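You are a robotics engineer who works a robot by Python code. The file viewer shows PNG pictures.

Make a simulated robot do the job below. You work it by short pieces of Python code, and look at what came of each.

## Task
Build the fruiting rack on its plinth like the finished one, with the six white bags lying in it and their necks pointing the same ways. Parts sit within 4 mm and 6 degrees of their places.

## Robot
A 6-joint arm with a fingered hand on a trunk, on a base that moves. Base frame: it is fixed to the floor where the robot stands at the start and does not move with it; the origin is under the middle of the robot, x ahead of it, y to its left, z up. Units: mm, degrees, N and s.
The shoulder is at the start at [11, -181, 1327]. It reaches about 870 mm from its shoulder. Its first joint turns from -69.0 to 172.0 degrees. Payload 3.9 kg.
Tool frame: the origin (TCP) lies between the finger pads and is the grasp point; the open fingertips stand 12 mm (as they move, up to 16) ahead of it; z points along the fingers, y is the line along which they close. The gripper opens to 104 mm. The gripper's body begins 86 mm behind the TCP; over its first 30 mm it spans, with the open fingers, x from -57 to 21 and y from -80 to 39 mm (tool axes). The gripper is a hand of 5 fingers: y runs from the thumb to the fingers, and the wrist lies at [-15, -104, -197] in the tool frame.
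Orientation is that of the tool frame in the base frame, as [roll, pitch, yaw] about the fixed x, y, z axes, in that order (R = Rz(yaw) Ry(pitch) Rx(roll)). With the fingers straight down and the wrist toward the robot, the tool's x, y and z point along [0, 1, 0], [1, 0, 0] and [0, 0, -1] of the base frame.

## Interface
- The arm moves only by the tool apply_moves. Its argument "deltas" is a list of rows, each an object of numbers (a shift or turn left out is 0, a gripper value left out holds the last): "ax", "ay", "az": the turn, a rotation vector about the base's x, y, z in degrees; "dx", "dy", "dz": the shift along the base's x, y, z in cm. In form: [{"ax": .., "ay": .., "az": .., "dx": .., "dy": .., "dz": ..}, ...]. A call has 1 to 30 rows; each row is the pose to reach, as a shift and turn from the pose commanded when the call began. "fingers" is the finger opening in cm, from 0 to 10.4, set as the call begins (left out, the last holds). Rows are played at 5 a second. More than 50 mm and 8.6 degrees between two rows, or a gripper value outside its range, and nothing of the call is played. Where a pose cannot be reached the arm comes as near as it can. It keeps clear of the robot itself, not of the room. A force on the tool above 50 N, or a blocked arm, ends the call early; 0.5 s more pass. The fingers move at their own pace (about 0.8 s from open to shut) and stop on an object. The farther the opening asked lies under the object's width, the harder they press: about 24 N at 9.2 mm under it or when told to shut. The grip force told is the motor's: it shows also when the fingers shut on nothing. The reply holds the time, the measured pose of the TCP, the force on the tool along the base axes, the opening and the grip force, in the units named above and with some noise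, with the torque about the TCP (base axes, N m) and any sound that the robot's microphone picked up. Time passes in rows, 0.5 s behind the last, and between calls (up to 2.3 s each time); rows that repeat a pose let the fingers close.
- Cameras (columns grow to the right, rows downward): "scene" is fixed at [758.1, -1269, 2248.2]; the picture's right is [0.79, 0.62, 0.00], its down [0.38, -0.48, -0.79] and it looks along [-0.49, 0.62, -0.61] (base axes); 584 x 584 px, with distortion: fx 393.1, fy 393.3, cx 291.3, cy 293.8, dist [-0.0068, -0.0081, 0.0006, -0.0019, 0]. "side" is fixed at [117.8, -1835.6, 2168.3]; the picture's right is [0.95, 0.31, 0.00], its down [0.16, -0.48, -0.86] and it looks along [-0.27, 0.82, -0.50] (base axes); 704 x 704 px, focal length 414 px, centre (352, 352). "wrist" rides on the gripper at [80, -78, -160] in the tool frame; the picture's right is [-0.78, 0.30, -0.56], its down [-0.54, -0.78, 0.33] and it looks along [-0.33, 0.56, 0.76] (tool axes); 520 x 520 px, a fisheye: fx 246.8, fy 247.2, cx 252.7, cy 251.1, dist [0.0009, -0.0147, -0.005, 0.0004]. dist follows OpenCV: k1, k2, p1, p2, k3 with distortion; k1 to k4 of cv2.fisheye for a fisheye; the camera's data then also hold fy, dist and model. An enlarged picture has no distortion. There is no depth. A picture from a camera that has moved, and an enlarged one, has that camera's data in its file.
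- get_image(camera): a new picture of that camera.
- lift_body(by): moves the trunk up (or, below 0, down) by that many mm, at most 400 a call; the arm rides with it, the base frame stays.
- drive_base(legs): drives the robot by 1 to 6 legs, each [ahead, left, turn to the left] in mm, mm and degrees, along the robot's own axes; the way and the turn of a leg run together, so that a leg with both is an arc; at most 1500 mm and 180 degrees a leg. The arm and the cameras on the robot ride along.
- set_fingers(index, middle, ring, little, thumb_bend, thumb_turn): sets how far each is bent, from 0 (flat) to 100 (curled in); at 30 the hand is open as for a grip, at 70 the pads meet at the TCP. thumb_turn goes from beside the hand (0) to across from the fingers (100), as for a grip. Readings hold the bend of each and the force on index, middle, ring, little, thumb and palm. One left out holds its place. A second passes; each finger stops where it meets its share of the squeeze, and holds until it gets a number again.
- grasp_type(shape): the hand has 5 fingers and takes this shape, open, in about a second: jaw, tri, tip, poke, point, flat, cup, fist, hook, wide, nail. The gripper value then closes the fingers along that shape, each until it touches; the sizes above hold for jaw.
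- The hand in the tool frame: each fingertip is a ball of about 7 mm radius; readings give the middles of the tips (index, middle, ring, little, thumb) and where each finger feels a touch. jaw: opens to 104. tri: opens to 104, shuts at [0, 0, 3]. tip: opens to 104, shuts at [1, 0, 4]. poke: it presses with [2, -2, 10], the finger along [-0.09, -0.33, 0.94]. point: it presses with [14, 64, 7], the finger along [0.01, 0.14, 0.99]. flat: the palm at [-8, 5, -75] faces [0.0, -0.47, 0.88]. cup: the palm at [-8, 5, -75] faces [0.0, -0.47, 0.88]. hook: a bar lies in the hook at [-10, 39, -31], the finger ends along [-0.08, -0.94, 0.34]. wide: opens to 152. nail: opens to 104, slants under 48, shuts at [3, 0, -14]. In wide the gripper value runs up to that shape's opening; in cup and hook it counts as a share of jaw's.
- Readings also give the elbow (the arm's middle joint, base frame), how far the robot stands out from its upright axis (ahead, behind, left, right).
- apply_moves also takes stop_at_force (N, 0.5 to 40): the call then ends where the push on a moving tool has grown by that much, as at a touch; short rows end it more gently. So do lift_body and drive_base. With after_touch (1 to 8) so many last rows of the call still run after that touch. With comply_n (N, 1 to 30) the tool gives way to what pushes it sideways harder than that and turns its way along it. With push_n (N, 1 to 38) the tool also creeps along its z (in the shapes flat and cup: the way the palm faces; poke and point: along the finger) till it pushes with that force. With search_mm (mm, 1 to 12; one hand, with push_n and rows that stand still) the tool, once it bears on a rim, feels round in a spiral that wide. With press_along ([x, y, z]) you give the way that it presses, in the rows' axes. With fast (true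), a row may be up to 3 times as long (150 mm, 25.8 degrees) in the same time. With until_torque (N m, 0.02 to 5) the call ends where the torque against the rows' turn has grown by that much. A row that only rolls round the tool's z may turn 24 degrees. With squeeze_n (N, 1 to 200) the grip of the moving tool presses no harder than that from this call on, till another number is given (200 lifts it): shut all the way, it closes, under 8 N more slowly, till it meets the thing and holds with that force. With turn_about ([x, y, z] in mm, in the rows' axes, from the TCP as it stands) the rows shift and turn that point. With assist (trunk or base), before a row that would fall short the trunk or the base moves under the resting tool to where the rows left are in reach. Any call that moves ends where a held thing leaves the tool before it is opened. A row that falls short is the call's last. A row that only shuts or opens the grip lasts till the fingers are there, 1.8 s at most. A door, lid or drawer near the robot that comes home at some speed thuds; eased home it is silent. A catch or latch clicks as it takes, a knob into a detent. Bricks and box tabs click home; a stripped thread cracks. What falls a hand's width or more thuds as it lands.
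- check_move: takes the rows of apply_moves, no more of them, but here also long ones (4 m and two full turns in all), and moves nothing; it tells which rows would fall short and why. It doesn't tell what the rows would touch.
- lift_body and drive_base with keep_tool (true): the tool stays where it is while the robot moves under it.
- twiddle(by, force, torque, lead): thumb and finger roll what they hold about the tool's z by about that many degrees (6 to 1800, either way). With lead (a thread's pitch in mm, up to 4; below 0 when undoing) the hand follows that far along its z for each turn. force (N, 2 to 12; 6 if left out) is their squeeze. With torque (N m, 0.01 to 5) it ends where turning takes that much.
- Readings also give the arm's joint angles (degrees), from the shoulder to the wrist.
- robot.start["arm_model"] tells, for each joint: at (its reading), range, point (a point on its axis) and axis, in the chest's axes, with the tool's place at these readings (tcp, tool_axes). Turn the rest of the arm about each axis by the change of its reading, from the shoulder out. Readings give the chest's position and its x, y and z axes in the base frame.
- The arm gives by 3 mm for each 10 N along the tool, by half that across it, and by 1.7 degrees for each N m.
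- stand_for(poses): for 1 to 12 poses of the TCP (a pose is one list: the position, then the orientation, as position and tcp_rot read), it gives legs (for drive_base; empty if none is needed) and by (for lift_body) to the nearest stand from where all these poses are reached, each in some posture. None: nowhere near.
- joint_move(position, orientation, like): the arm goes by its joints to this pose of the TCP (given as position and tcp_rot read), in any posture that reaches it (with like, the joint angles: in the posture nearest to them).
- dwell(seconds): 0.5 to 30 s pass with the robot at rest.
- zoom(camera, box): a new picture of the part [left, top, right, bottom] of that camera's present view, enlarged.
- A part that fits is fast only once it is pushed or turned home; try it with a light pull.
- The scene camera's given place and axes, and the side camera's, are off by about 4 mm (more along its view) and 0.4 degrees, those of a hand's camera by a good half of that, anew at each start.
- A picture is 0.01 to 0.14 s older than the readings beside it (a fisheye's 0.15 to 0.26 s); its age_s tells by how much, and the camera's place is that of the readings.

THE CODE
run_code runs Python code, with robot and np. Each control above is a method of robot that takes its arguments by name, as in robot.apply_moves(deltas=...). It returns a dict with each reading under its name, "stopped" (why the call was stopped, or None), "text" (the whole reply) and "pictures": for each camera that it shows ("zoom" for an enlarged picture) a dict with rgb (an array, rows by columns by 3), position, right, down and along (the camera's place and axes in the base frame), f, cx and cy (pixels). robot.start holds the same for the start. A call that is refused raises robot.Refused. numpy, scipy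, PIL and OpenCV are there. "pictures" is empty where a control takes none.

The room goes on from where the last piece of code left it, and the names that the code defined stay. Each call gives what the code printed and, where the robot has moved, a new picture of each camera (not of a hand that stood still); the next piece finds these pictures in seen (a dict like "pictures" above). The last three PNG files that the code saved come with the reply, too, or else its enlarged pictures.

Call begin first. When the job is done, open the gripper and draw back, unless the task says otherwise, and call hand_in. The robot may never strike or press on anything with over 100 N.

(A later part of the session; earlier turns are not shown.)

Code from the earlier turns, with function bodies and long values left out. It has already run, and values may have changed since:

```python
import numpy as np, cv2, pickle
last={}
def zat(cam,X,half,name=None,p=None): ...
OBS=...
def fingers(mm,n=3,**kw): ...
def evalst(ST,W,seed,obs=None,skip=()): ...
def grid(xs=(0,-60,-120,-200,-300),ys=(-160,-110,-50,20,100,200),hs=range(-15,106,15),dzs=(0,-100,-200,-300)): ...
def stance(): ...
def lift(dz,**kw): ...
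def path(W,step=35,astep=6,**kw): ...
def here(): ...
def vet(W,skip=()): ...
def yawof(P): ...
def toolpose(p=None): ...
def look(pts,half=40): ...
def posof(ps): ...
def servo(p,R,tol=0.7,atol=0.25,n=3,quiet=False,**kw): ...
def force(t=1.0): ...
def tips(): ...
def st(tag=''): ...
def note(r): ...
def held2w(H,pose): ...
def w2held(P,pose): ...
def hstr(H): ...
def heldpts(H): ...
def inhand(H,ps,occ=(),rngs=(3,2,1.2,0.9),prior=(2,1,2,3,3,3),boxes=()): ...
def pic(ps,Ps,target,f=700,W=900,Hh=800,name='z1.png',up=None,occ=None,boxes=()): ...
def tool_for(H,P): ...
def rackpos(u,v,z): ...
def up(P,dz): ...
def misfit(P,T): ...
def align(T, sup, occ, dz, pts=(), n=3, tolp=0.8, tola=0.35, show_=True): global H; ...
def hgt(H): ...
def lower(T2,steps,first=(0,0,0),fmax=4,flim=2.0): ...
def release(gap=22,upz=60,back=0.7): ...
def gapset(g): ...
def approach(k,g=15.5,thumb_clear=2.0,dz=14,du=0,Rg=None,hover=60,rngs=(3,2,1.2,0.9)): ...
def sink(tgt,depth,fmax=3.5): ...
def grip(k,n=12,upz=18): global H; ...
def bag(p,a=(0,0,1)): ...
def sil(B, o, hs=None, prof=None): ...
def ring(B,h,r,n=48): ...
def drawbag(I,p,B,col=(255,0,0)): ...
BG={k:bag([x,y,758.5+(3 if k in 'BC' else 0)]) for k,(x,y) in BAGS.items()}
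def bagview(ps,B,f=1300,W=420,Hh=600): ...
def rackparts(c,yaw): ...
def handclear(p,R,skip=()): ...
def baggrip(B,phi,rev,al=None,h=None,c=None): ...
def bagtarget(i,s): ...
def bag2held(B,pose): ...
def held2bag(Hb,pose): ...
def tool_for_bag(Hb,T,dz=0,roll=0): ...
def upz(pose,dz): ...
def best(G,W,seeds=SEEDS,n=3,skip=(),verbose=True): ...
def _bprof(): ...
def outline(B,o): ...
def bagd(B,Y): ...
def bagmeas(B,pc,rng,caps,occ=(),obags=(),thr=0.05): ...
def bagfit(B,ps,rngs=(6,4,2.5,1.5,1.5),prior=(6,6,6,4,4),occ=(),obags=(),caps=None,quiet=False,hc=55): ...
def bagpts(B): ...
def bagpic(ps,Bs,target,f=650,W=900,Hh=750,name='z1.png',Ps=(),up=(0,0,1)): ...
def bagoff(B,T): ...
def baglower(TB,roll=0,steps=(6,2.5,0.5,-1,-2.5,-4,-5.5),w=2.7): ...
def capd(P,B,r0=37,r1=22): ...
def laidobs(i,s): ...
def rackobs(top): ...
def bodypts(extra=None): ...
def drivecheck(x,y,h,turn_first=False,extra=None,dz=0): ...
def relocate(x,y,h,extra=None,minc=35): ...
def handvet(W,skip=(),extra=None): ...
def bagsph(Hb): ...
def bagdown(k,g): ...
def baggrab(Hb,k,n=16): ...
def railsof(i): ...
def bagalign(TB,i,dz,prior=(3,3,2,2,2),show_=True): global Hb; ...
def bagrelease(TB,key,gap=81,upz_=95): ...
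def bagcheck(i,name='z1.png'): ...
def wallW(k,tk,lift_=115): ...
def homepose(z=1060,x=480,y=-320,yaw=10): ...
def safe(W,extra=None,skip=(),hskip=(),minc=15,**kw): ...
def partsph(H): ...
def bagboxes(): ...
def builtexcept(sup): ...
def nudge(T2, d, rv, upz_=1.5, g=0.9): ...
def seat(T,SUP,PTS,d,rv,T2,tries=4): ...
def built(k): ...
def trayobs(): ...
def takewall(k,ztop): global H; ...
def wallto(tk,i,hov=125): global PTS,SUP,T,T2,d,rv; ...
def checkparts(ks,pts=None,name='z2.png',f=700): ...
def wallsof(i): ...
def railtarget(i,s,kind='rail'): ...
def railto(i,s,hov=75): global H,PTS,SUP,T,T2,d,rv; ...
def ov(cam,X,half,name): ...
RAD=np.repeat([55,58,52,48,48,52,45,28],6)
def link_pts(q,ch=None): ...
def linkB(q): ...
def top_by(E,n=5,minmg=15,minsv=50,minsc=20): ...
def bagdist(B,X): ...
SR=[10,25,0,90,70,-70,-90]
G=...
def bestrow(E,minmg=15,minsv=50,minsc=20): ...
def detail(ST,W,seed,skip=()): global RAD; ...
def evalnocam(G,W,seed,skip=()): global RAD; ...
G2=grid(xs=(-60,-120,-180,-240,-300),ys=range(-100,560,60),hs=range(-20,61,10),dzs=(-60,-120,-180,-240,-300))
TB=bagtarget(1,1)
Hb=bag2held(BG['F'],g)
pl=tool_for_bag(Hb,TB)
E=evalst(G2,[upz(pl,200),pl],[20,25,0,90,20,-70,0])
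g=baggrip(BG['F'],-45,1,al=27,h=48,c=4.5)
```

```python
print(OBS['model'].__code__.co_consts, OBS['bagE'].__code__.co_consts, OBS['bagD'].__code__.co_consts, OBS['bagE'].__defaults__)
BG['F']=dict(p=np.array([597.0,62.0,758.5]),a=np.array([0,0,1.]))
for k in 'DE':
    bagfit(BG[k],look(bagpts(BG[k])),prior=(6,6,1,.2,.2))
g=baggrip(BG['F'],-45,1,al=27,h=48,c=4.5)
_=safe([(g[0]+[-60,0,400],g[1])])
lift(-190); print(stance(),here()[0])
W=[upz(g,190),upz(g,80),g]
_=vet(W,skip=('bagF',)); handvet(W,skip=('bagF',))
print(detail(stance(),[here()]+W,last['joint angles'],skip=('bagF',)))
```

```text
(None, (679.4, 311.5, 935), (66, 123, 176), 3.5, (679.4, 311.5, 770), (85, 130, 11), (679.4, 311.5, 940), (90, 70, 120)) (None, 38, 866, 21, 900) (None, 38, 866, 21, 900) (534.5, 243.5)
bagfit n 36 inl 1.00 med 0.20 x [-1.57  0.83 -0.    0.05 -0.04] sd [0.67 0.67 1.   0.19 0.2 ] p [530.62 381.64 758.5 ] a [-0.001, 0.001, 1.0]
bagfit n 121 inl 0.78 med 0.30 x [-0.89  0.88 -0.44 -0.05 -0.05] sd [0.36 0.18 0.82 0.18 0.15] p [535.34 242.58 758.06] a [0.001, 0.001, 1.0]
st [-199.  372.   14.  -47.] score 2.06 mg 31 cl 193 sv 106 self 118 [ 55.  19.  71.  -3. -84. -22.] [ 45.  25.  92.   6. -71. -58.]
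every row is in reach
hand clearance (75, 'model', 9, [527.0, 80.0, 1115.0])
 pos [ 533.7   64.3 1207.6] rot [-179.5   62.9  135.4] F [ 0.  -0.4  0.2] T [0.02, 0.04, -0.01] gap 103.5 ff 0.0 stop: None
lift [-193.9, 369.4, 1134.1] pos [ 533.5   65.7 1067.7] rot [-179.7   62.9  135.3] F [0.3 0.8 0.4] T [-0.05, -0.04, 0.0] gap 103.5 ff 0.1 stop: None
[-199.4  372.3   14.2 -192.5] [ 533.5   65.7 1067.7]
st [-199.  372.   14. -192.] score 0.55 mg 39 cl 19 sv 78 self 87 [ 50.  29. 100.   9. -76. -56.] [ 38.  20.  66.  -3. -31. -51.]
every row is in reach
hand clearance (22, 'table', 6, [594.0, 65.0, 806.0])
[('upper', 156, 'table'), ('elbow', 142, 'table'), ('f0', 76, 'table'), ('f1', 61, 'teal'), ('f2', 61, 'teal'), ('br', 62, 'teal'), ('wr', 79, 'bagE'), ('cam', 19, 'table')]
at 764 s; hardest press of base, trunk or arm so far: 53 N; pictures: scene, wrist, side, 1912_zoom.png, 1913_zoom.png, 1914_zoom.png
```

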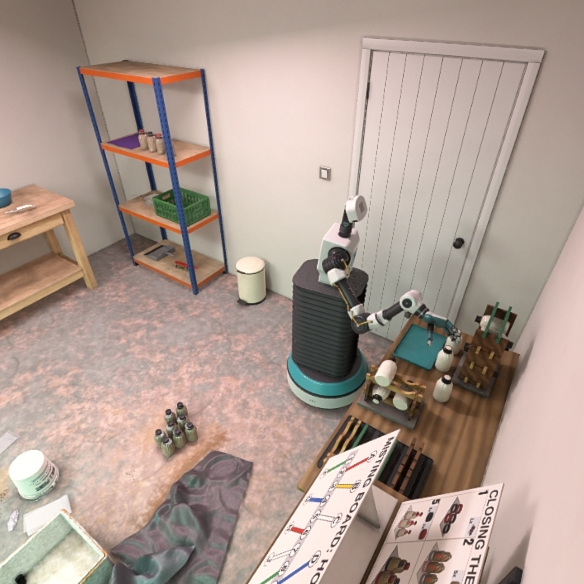

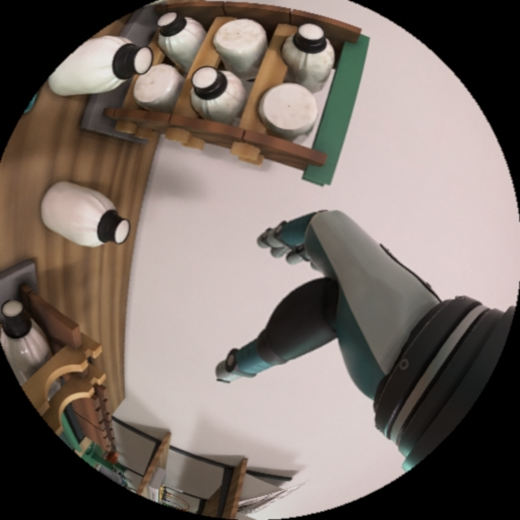

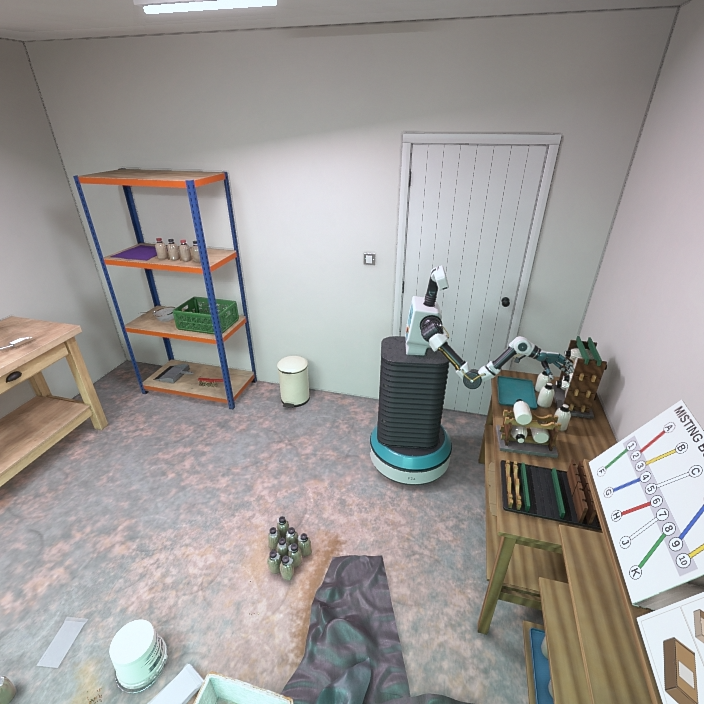

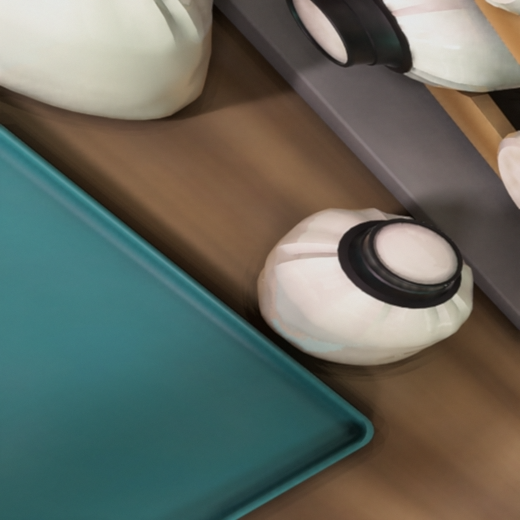

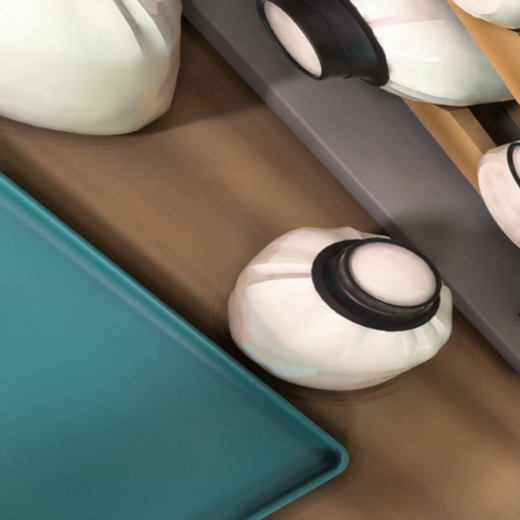

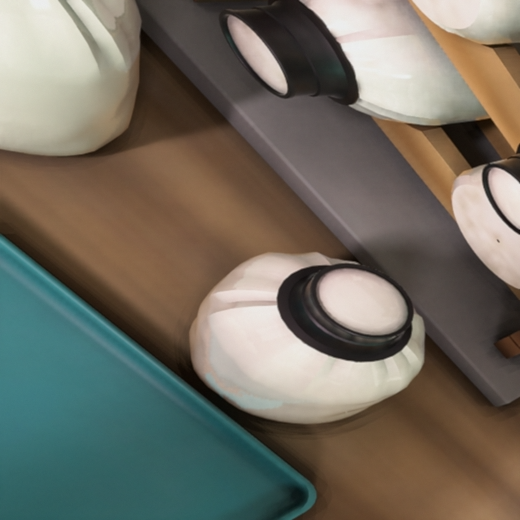

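```python
_=safe([upz(g,190)])
r=path([upz(g,100)],step=12,stop_at_force=4); assert not r['stopped']
Bf=bagfit(BG['F'],look(bagpts(BG['F']),50),prior=(4,4,1,.2,.2))
r=path([upz(g,40)],step=6,stop_at_force=4); assert not r['stopped']
pa=zat('side',np.array([450,130,840.]),45,'z1.png'); pb=zat('scene',np.array([450,130,840.]),55,'z2.png')
```

```text
st [-199.  372.   14. -192.] score 2.17 mg 39 cl 139 sv 109 self 129 [ 50.  29. 100.   9. -76. -56.] [ 50.  24.  83.   5. -59. -58.]
every row is in reach
hand clearance (37, 'model', 9, [594.0, 65.0, 996.0])
 pos [594.6  65.3 994.7] rot [179.9  63.3 134.7] F [-0.2 -0.6  0. ] T [-0.01, 0.0, -0.01] gap 103.5 ff 0.1 stop: None
 pos [594.5  64.8 906.2] rot [179.8  63.1 135.2] F [-1.2  0.6  0.1] T [-0.01, 0.04, -0.02] gap 103.5 ff 0.1 stop: None
bagfit n 171 inl 0.96 med 0.29 x [-0.27  0.57  0.71  0.03  0.09] sd [0.36 0.18 0.2  0.19 0.14] p [597.3   61.52 759.21] a [-0.0, -0.002, 1.0]
 pos [592.7  65.6 846.4] rot [-180.    62.9  134.8] F [ 0.7 -0.4  0.2] T [0.02, -0.01, 0.05] gap 103.5 ff 0.0 stop: None
at 772 s; hardest press of base, trunk or arm so far: 53 N; pictures: scene, wrist, side, z1.png, z2.png
```

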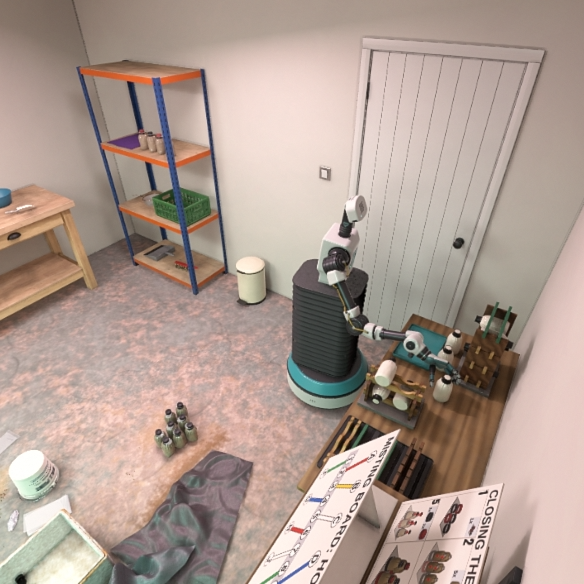

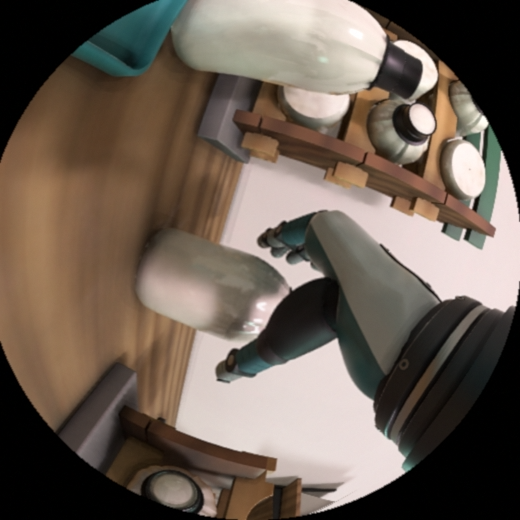

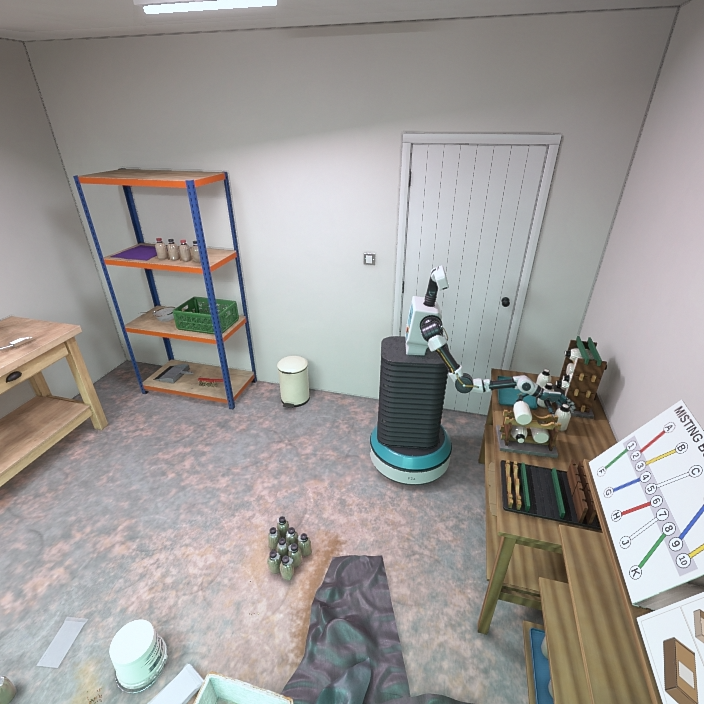

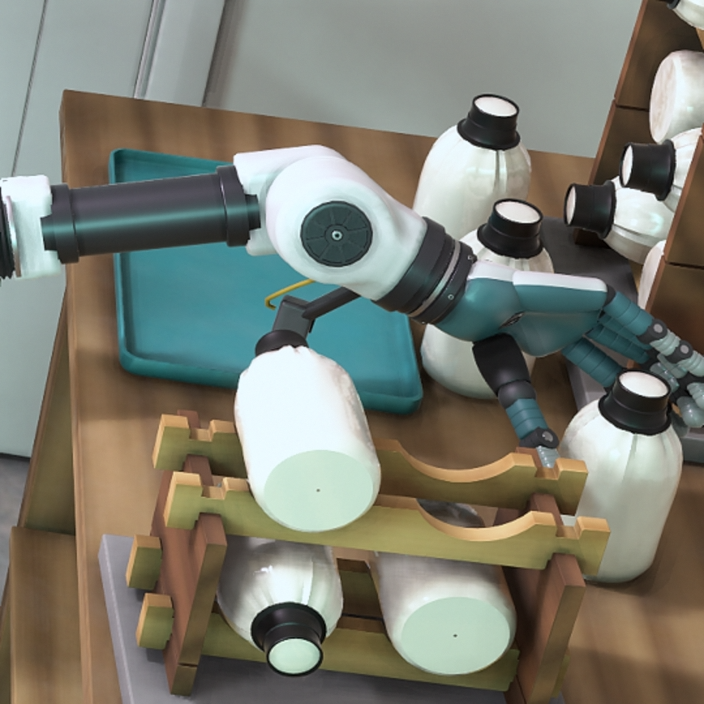

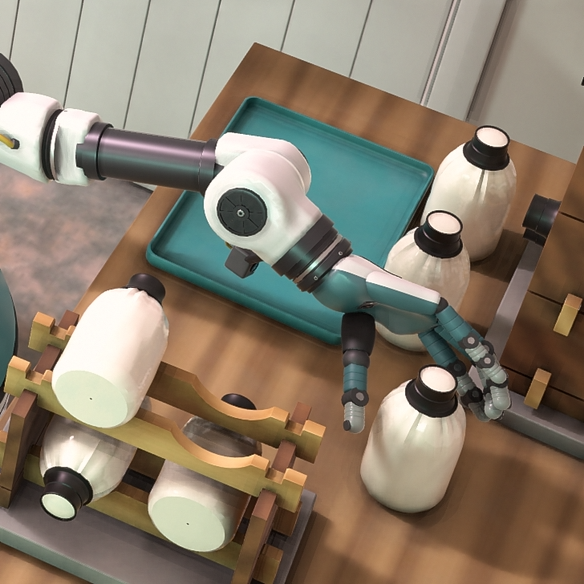

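```python
BG['F']=dict(p=np.array([597.2,61.7,758.7]),a=np.array([0,0,1.]))
g=baggrip(BG['F'],-45,1,al=27,h=48,c=4.5)
r=path([upz(g,5)],step=5,stop_at_force=4); assert not r['stopped']
servo(g[0],g[1],n=2,stop_at_force=4)
st()
ps=look(bagpts(BG['F']),55)
Bc=bagfit(BG['F'],ps,prior=(2,2,1,.2,.2))
Hb=bag2held(Bc,posof(ps)); print(Hb)
Hb=baggrab(Hb,'F'); print(Hb)
```

```text
pos [593.4  64.7 810.7] rot [-180.    62.9  134.8] F [-0.2 -0.2  1. ] T [-0.01, 0.03, 0.0] gap 103.5 ff 0.0 stop: None
servo 2 at [594.26  64.73 806.24] err [-0.24  0.16  0.46] [-0.2  -0.09 -0.38] F [-0.3, 0.0, -0.4]
 p [594.26  64.73 806.24] F [0.08 0.15 0.11] T [0.01, -0.04, 0.01] ff [0.0, 0.1, 0.0, 0.0, 0.0, 0.0] gap 103.5 tips [[5.4, 57.4, 3.1], [-11.0, 59.0, 3.4], [0.1, -59.2, 2.2]] 
bagfit n 45 inl 0.80 med 0.33 x [-1.44  0.66  0.69  0.    0.03] sd [1.32 0.63 0.46 0.2  0.2 ] p [598.64  61.07 759.39] a [-0.0, -0.001, 1.0]
{'p': array([39.18,  0.4 , 26.52]), 'a': array([-0.89,  0.  , -0.46])}
gap 83.5 ff 0.1 [0.0, 0.1, 0.0, 0.0, 0.0, 0.1] tips [[5.6, 48.0, 4.6], [-11.0, 47.6, 3.6], [-27.5, 49.2, 0.1], [-42.4, 50.7, -14.9], [-0.6, -49.3, 2.8]] bend [39.0, 38.0, 38.0, 38.0, 38.0, 98.0]
gap 67.3 ff 4.8 [1.6, 1.6, 0.5, 0.6, 5.1, 0.0] tips [[5.3, 40.5, 3.7], [-11.6, 40.8, 3.6], [-27.7, 39.5, -0.4], [-42.1, 39.6, -11.8], [-0.6, -43.0, 2.8]] bend [45.0, 45.0, 45.0, 47.0, 44.0, 99.0]
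grip p [594.41  64.88 806.53] F [-0.33 -0.52  0.08] T [-0.09, 0.08, -0.04] ff [7.7, 4.9, 1.6, 1.8, 15.9, 0.0] gap 64.9 tips [[5.8, 39.0, 4.1], [-11.3, 38.8, 4.1], [-0.5, -41.6, 2.7]] 
['touch: [[5.9, 34.3, 3.5], [-10.9, 34.1, 3.6], [-27.4, 33.8, -1.2], [-41.4, 35.0, -12.1], [-0.4, -36.7, 3.2]]']
 p [594.62  65.81 820.49] F [-0.23 -0.03 -2.58] T [0.01, 0.02, -0.01] ff [7.4, 5.3, 2.2, 1.9, 16.7, 0.0] gap 65.1 tips [[5.8, 39.0, 4.1], [-11.3, 38.8, 4.1], [-0.5, -41.6, 2.7]] 
bagfit n 53 inl 0.85 med 0.15 x [ 0.46 -0.81  0.18  0.02  0.88] sd [1.6  0.5  0.62 1.33 0.77] p [597.07  62.4  773.65] a [0.002, -0.015, 1.0]
{'p': array([39.69, -0.73, 25.11]), 'a': array([-0.89, -0.01, -0.45])}
{'p': array([39.69, -0.73, 25.11]), 'a': array([-0.89, -0.01, -0.45])}
at 785 s; hardest press of base, trunk or arm so far: 53 N; pictures: scene, wrist, side, z1.png, z2.png
```

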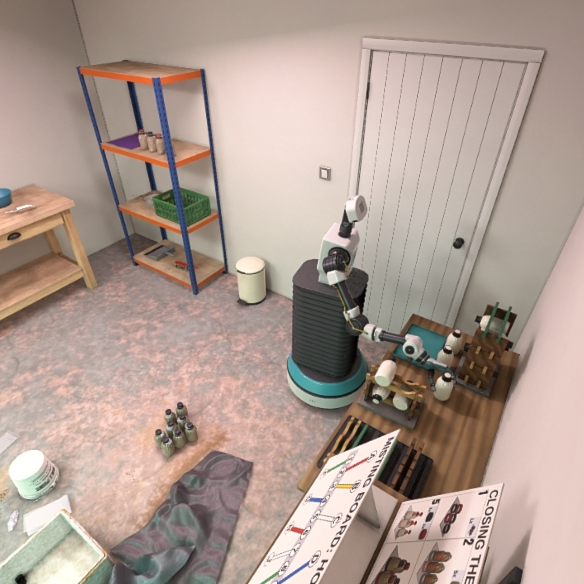

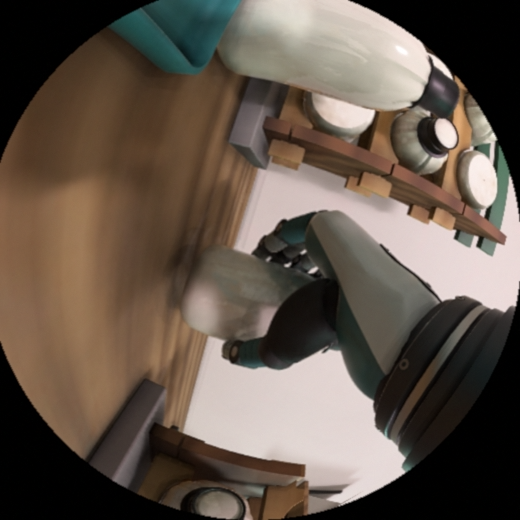

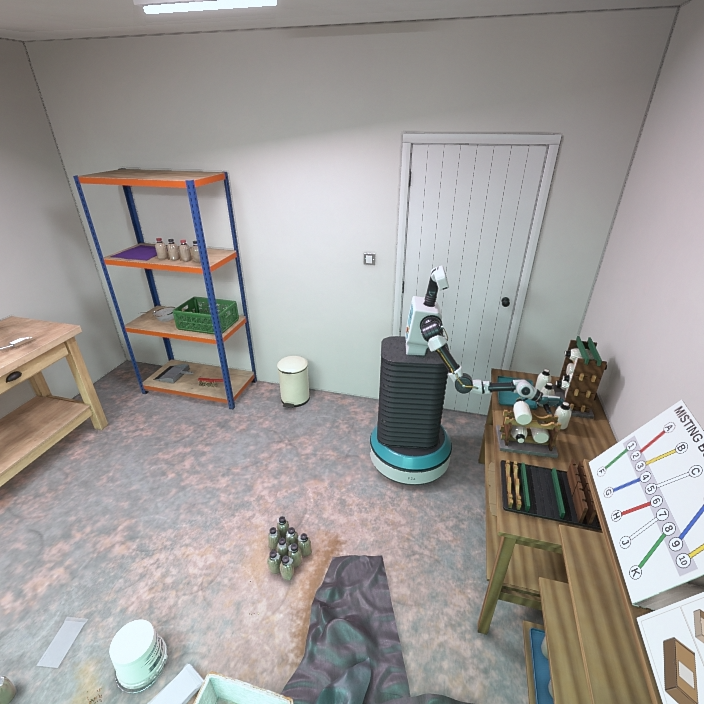

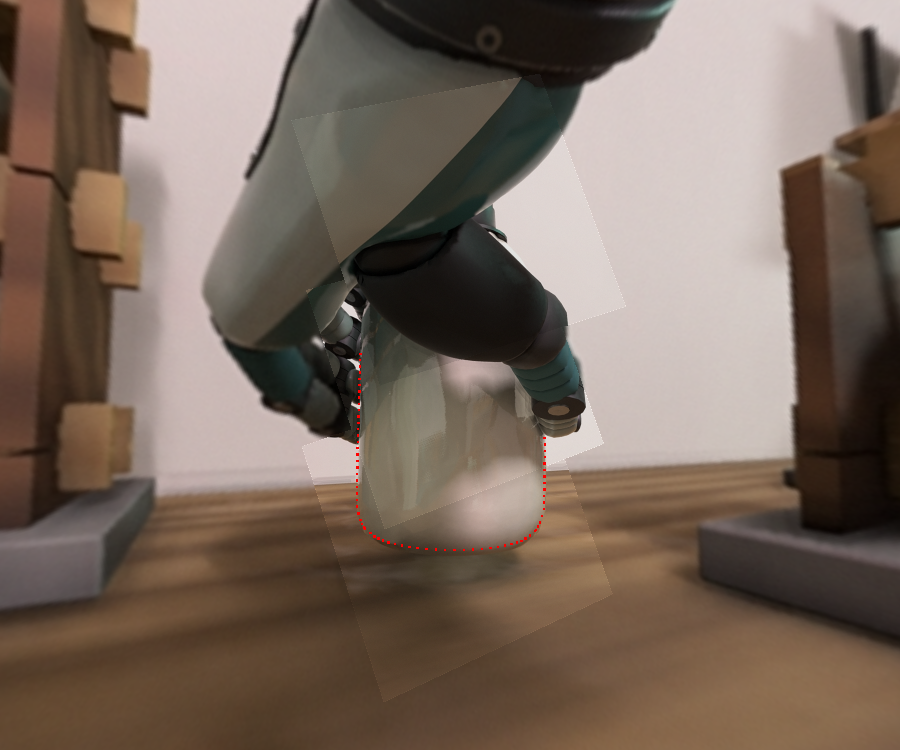

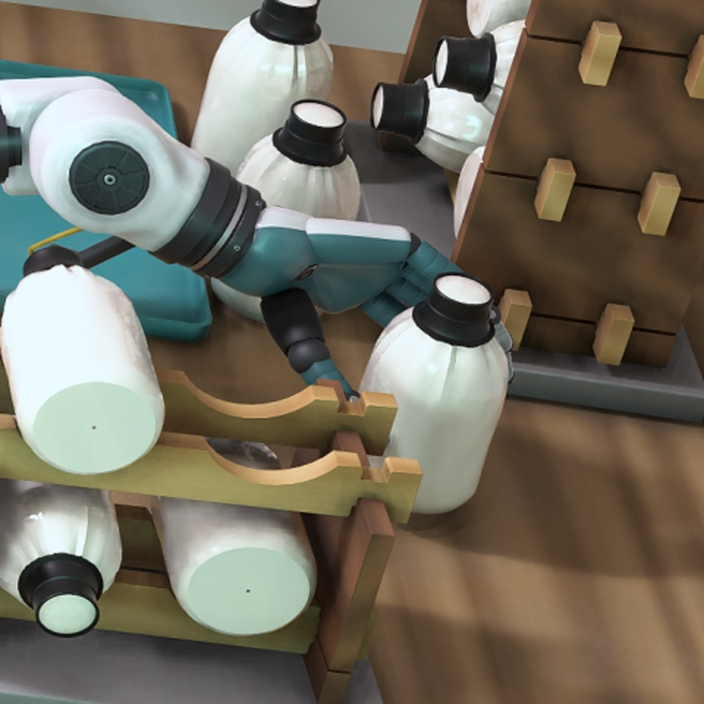

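```python
_=safe([upz(here(),120),(here()[0]+[-40,0,250],here()[1])],extra=bagsph(Hb),step=15,minc=5,hskip=('table',),skip=('table',))
lift(-55); st()
TB=bagtarget(1,1); pl=tool_for_bag(Hb,TB)
print(pl[0],pl[1].as_euler('xyz',degrees=True), stance())
W=[(np.array([480,10,1150.]),pl[1])]
_=safe(W,extra=bagsph(Hb),step=25,astep=4)
st()
E=evalst(grid(xs=(-140,-200,-260),ys=(20,80,140,200,260,320),hs=range(5,41,5),dzs=(-45,)),[upz(pl,200),pl],last['joint angles']); top_by(E,6,minmg=22,minsv=62,minsc=35)
print(detail(E['st'][np.argmax(E['cl'])],[upz(pl,200),pl],last['joint angles']))
```

```text
st [-199.  372.   14. -191.] score 1.43 mg 42 cl 50 sv 85 self 90 [ 39.  20.  68.  -1. -33. -53.] [ 53.  27.  94.   9. -73. -58.]
every row is in reach
hand clearance (37, 'model', 9, [595.0, 65.0, 820.0])
 pos [ 553.5   62.5 1069.7] rot [180.   62.7 135.3] F [ 0.2  1.2 -2.7] T [-0.01, -0.02, 0.03] gap 65.1 ff 16.1 stop: None
lift [-220.5, 361.7, 1272.0] pos [ 553.4   65.7 1205. ] rot [-179.5   63.   135.8] F [ 0.3  0.7 -2.5] T [0.04, -0.01, -0.03] gap 65.8 ff 15.4 stop: None
 p [ 553.99   65.87 1205.22] F [ 0.3  0.7 -2.5] T [0.04, -0.01, -0.03] ff [7.5, 4.9, 1.4, 2.1, 15.9, 0.0] gap 65.8 tips [[5.8, 39.0, 4.1], [-10.5, 38.9, 4.4], [0.6, -42.4, 2.7]] 
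[ 478.52 -102.09  941.41] [180.   -26.56  98.24] [-199.4  372.3   14.2  -54.6]
st [-199.  372.   14.  -55.] score 0.97 mg 21 cl 238 sv 49 self 126 [ 49.  24.  86.   6. -69. -61.] [ 65.  45.  55.  57. -94.  -2.]
every row is in reach
hand clearance (109, 'model', 8, [553.0, 66.0, 1205.0])
 pos [ 479.     8.9 1150.4] rot [-179.7  -26.5   97.8] F [ 0.9  0.9 -2.7] T [0.04, 0.01, 0.0] gap 65.7 ff 15.8 stop: None
 p [ 479.11    8.73 1150.39] F [ 0.9  0.9 -2.7] T [0.04, 0.01, 0.0] ff [7.2, 4.9, 2.3, 2.1, 16.0, 0.0] gap 65.7 tips [[5.8, 39.0, 4.1], [-11.2, 39.0, 4.1], [-0.3, -41.6, 3.4]] 
   [-140.   80.   20.  -45.] mg 31 cl 57 sv 62 self 135 [ 12.  43.  97.  56. -64.  25.]
   [-200.   80.   25.  -45.] mg 32 cl 57 sv 66 self 143 [ 18.  46.  84.  59. -62.  20.]
   [-260.   80.   30.  -45.] mg 32 cl 57 sv 63 self 151 [ 27.  47.  68.  62. -61.  11.]
   [-260.   20.   30.  -45.] mg 28 cl 57 sv 77 self 138 [ 29.  40.  71.  52. -63.  17.]
   [-200.  140.   20.  -45.] mg 27 cl 57 sv 72 self 142 [ 26.  43.  75.  62. -66.   8.]
   [-260.   80.   25.  -45.] mg 27 cl 57 sv 69 self 141 [ 37.  38.  62.  55. -65.   6.]
[('upper', 171, 'R1a'), ('elbow', 156, 'R1a'), ('f0', 120, 'R1a'), ('f1', 97, 'laid1-1'), ('f2', 95, 'laid1-1'), ('br', 94, 'laid1-1'), ('wr', 57, 'laid1-1'), ('cam', 119, 'laid1-1')]
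at 798 s; hardest press of base, trunk or arm so far: 53 N; pictures: scene, wrist, side
```

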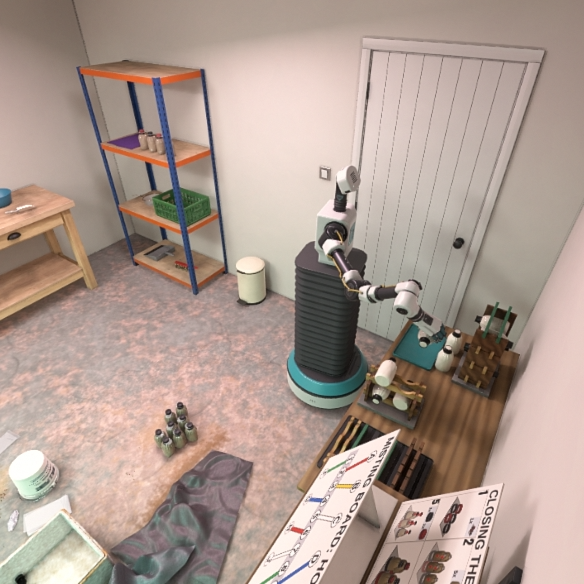

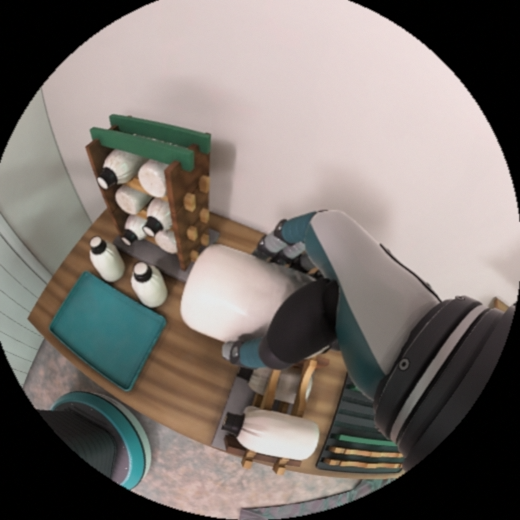

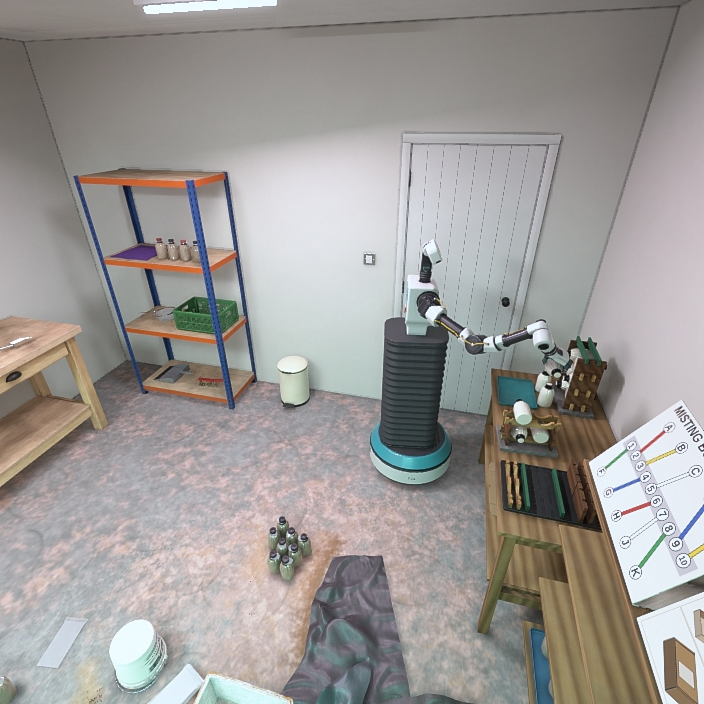

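```python
relocate(-200,100,23,extra=bagsph(Hb)); print(stance())
_=safe([upz(pl,170),upz(pl,95)],extra=bagsph(Hb),step=20,astep=4,minc=5)
sh=bagalign(TB,1,95); print(sh)
TB2=dict(TB,p=TB['p']+[sh[0],sh[1],0]); pl=tool_for_bag(Hb,TB2)
servo(*upz(pl,75),n=2,stop_at_force=4)
r=path([upz(pl,45)],step=6,stop_at_force=3); assert not r['stopped']
sh=bagalign(TB,1,45); print(sh); st()
```

```text
drive clearance (148, 'laid1-1') True tool ends at [ 526.01 -155.34 1150.4 ]
drive [-201.1, 104.6, 23.1] pos [ 523.4 -149.7 1151.1] rot [-179.7  -26.5  106.8] F [-0.7 -0.5 -2.5] T [0.03, 0.01, 0.01] gap 66.4 ff 16.4 stop: None
[-201.1  104.6   23.1  -55.1]
st [-201.  105.   23.  -55.] score 0.99 mg 21 cl 149 sv 50 self 161 [ 64.  46.  56.  57. -94.  -2.] [ 27.  52.  89.  64. -73.  24.]
every row is in reach
hand clearance (57, 'laid1-1', 'held', [479.0, -102.0, 1036.0])
 pos [ 479.1 -101.2 1035. ] rot [179.8 -26.8  98.4] F [-0.5 -0.2 -2.4] T [0.07, 0.01, 0.0] gap 66.4 ff 16.2 stop: None
bagfit n 72 inl 1.00 med 0.10 x [ 0.45 -0.09 -1.19  0.51 -0.87] sd [0.65 1.06 0.49 0.8  1.09] p [ 471.84  -53.23 1029.8 ] a [0.126, -0.992, 0.012]
{'p': array([40.41, -0.68, 26.3 ]), 'a': array([-0.89, -0.02, -0.46])} (array([ 0.73,  2.59, 93.7 ]), array([-0.43,  0.68]))
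fit n 164 inl 0.85 med 0.14 x [ 1.48  0.11  0.48 -0.02 -0.02 -0.09] sd [0.11 0.06 0.4  0.09 0.1  0.05] 
    rail p=[425.06 -84.45 918.19] yaw -172.42 pitch -0.02 roll -0.02
rails seen shifted [-1.48 -0.11  0.48]
[-1.45 -0.31  0.48]
servo 2 at [ 477.98 -103.4  1016.75] err [-0.36 -0.18 -0.32] [ 0.11 -0.17 -0.09] F [0.6, -0.8, -2.4]
 pos [ 478.5 -104.2  987.2] rot [179.8 -27.7  99. ] F [-0.2  0.4 -1.8] T [0.04, -0.01, 0.03] gap 64.9 ff 15.9 stop: None
bagfit n 72 inl 1.00 med 0.10 x [-0.24  0.26 -0.02  0.05 -0.3 ] sd [0.64 1.04 0.5  0.8  1.08] p [470.43 -56.42 982.52] a [0.135, -0.991, 0.001]
{'p': array([40.17, -0.4 , 26.8 ]), 'a': array([-0.88, -0.02, -0.47])} (array([-0.65, -0.38, 45.85]), array([0.09, 0.04]))
fit n 144 inl 0.81 med 0.17 x [ 0.91  0.05  0.71 -0.01 -0.02 -0.04] sd [0.11 0.08 0.36 0.09 0.1  0.06] 
    rail p=[425.59 -84.32 918.41] yaw -172.37 pitch -0.02 roll -0.01
rails seen shifted [-0.91 -0.05  0.71]
[-0.89 -0.17  0.71]
 p [ 478.23 -103.81  987.58] F [-0.53  0.04 -2.46] T [0.04, -0.01, 0.03] ff [7.5, 5.1, 2.2, 1.0, 15.7, 0.0] gap 64.9 tips [[5.8, 39.0, 4.1], [-11.2, 39.0, 4.1], [0.1, -41.7, 2.8]]
at 810 s; hardest press of base, trunk or arm so far: 53 N; pictures: scene, wrist, side, z1.png
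```

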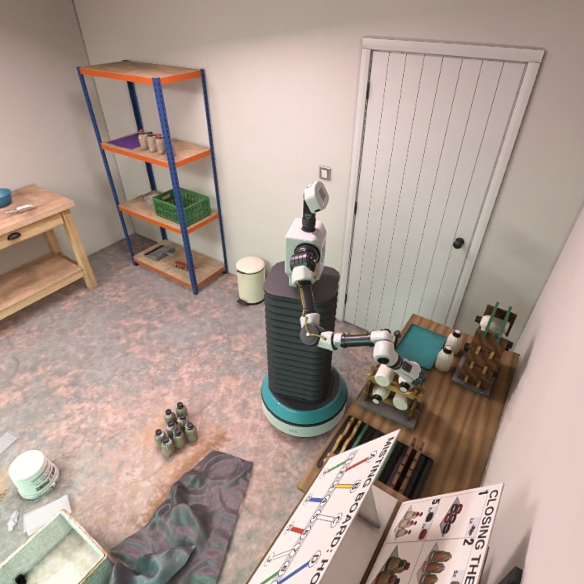

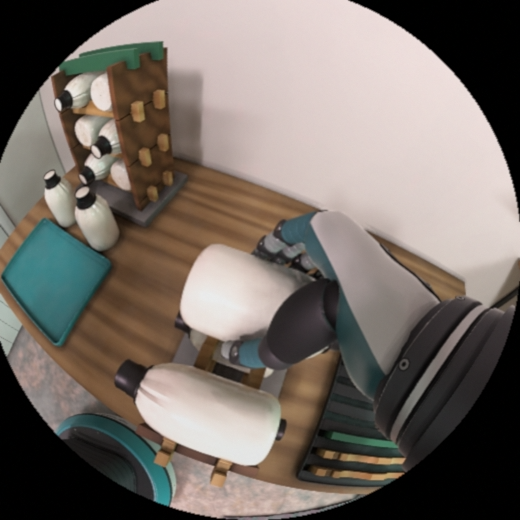

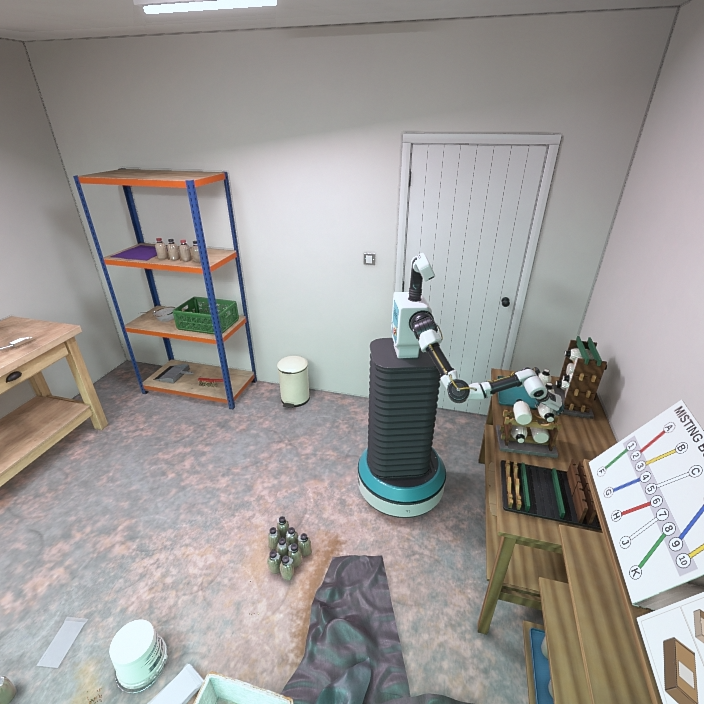

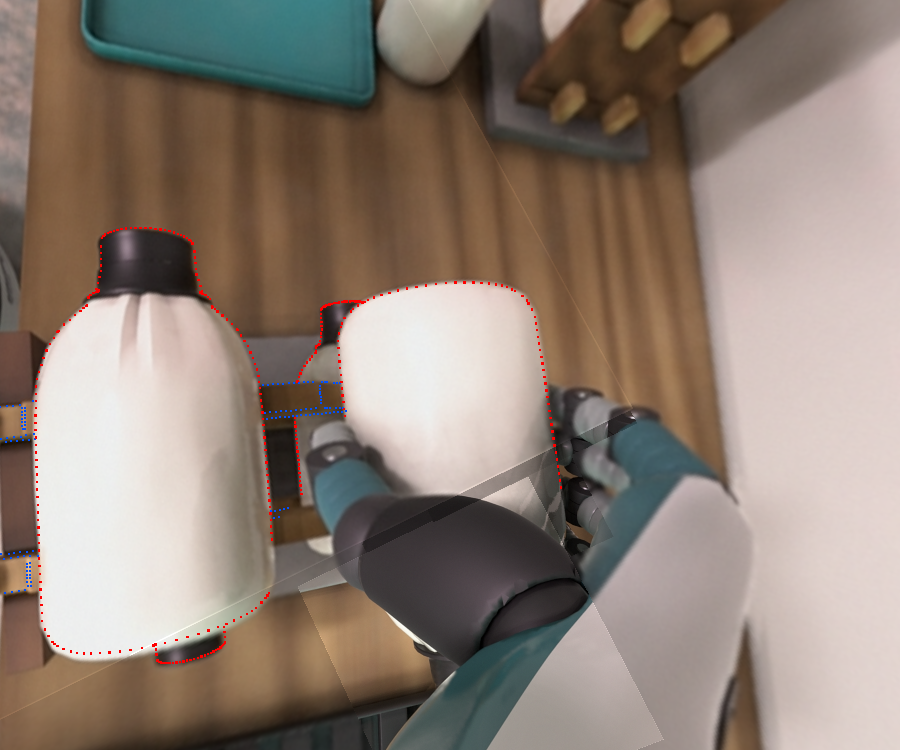

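```python
TB2=dict(TB,p=TB['p']+[sh[0],sh[1],0]); pl=tool_for_bag(Hb,TB2)
r=path([upz(pl,14)],step=5,stop_at_force=3); assert not r['stopped']
sh=bagalign(TB,1,14); print(sh); st()
TB2=dict(TB,p=TB['p']+[sh[0],sh[1],0])
baglower(TB2,steps=(8,5,3,1.5,0,-1.5,-3))
sh=bagalign(TB,1,0); st()
```

```text
pos [ 476.4 -102.4  957. ] rot [180.  -27.8  98.6] F [-0.2  0.4 -2.1] T [0.05, 0.0, 0.01] gap 64.9 ff 15.8 stop: None
bagfit n 72 inl 1.00 med 0.10 x [ 0.18 -0.33  0.45 -0.17 -0.01] sd [0.65 1.05 0.51 0.8  1.08] p [468.74 -55.65 952.08] a [0.131, -0.991, -0.001]
{'p': array([39.93, -0.76, 26.31]), 'a': array([-0.88, -0.02, -0.47])} (array([-2.41,  0.61, 15.34]), array([-0.14, -0.04]))
fit n 153 inl 0.82 med 0.16 x [ 1.35 -0.85  0.29 -0.   -0.05  0.01] sd [0.1  0.08 0.21 0.09 0.09 0.05] 
    rail p=[425.01 -83.49 917.99] yaw -172.32 pitch -0.05 roll -0.00
rails seen shifted [-1.35  0.85  0.29]
[-1.45  0.67  0.29]
 p [ 476.51 -102.6   956.74] F [-0.02 -0.14 -2.71] T [0.02, -0.01, 0.0] ff [7.3, 5.5, 2.5, 0.9, 16.2, 0.0] gap 64.7 tips [[5.8, 39.0, 4.1], [-11.2, 39.0, 4.1], [0.1, -41.7, 2.8]] 
off [ 1.26 -0.71  8.36] [-0.14 -0.09] F [-0.15  0.03 -2.72] T [0.01, 0.01, -0.02] 
off [-0.96 -0.36  4.11] [-0.1  -0.04] F [-0.12  0.14 -2.56] T [0.03, -0.01, 0.01] 
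off [0.63 0.9  3.38] [-0.11 -0.04] F [ 0.06 -0.14 -2.42] T [0.04, -0.02, 0.02] 
off [-1.1   0.06  1.21] [-0.12 -0.05] F [ 0.01  0.62 -2.13] T [0.01, -0.03, -0.01] 
off [-0.27  0.57  1.11] [-0.12 -0.06] F [ 0.21  0.31 -0.6 ] T [0.03, 0.01, 0.0] 
off [ 1.11 -0.4   0.31] [-0.13 -0.08] F [0.64 0.56 3.35] T [0.02, 0.02, 0.0] 
bagfit n 72 inl 1.00 med 0.09 x [-0.12 -0.95 -0.24  0.45 -0.63] sd [0.65 1.04 0.5  0.81 1.08] p [471.42 -55.23 937.33] a [0.122, -0.992, 0.009]
{'p': array([40.29, -0.21, 26.11]), 'a': array([-0.88, -0.02, -0.48])} (array([-0.16,  0.67,  1.1 ]), array([-0.66,  0.54]))
fit n 164 inl 0.81 med 0.18 x [-0.09 -0.31  0.06 -0.01 -0.04 -0.08] sd [0.1  0.07 0.16 0.09 0.09 0.04] 
    rail p=[426.55 -83.82 917.77] yaw -172.41 pitch -0.04 roll -0.01
rails seen shifted [0.09 0.31 0.06]
 p [ 478.6  -102.5   941.61] F [0.9  0.82 3.09] T [0.0, -0.02, 0.03] ff [8.3, 5.6, 2.1, 0.9, 16.4, 0.1] gap 64.6 tips [[5.8, 39.0, 4.1], [-11.2, 39.0, 4.1], [0.2, -41.8, 2.7]]
at 824 s; hardest press of base, trunk or arm so far: 53 N; pictures: scene, wrist, side, z1.png
```

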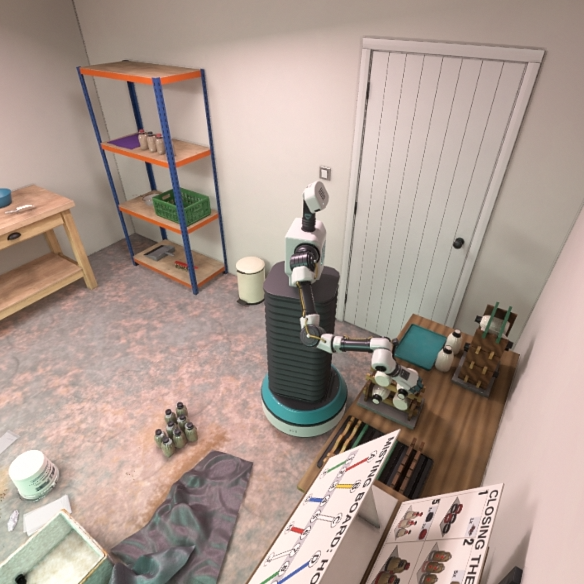

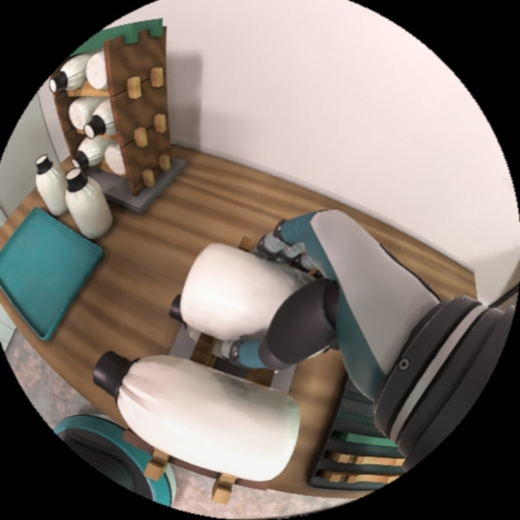

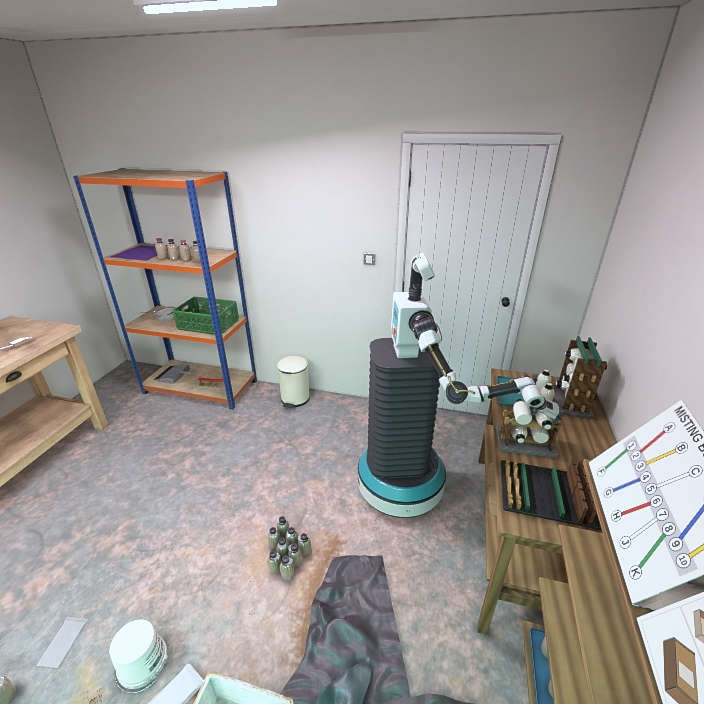

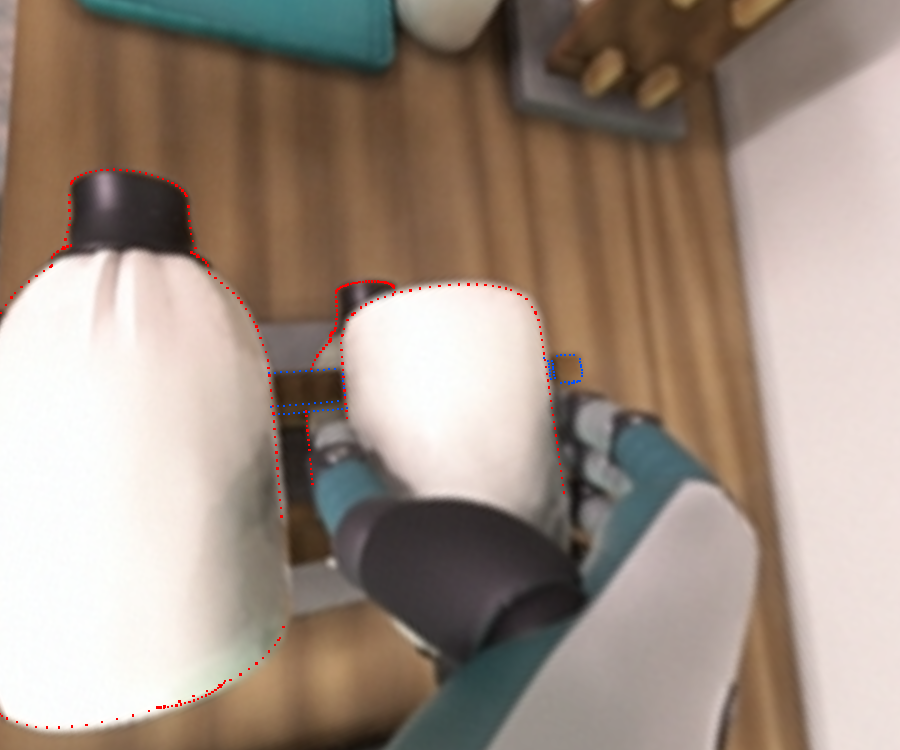

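```python
bagrelease(TB,(1,1),gap=80)
```

```text
p [ 476.9  -103.6   942.64] F [ 0.25  0.31 -0.21] T [-0.02, 0.01, 0.01] ff [0.0, 0.0, 0.1, 0.0, 0.1, 0.0] gap 79.6 tips [[6.5, 46.0, 4.5], [-11.3, 46.6, 4.3], [-0.1, -49.5, 2.9]] 
gap 79.6 ff 0.0 [0.0, 0.0, 0.1, 0.0, 0.1, 0.0] tips [[6.5, 46.0, 4.5], [-11.3, 46.6, 4.3], [-28.5, 47.8, -0.1], [-42.0, 47.7, -14.7], [-0.1, -49.5, 2.9]] bend [40.0, 39.0, 39.0, 40.0, 39.0, 99.0]
 p [ 476.1  -102.48  952.05] F [-0.42  0.16 -0.38] T [0.03, -0.01, 0.02] ff [0.0, 0.0, 0.0, 0.0, 0.0, 0.1] gap 79.6 tips [[6.5, 46.0, 4.5], [-11.3, 46.6, 4.3], [-0.1, -49.5, 2.9]] 
fit n 200 inl 0.73 med 0.17 x [ 1.56  0.71  0.62 -0.    0.    0.08] sd [0.09 0.06 0.18 0.09 0.09 0.04] 
    rail p=[424.98 -85.07 918.32] yaw -172.25 pitch 0.00 roll -0.00
bagfit n 169 inl 0.93 med 0.16 x [ 0.42 -0.94 -0.41 -0.12 -0.39] sd [0.15 0.53 0.17 0.19 0.55] p [ 388.44 -169.11  939.39] a [-0.136, 0.991, 0.007]
(1, -1) off its place [ 0.43 -0.41  0.9 ] [-0.12  0.39]
bagfit n 70 inl 0.99 med 0.10 x [-0.35 -0.24  0.07 -0.12 -0.2 ] sd [0.38 0.84 0.31 0.44 0.6 ] p [469.88 -56.9  938.87] a [0.136, -0.991, 0.003]
(1, 1) off its place [ 0.34 -0.07  0.22] [0.12 0.2 ]
at 834 s; hardest press of base, trunk or arm so far: 53 N; pictures: scene, wrist, side, z1.png
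```

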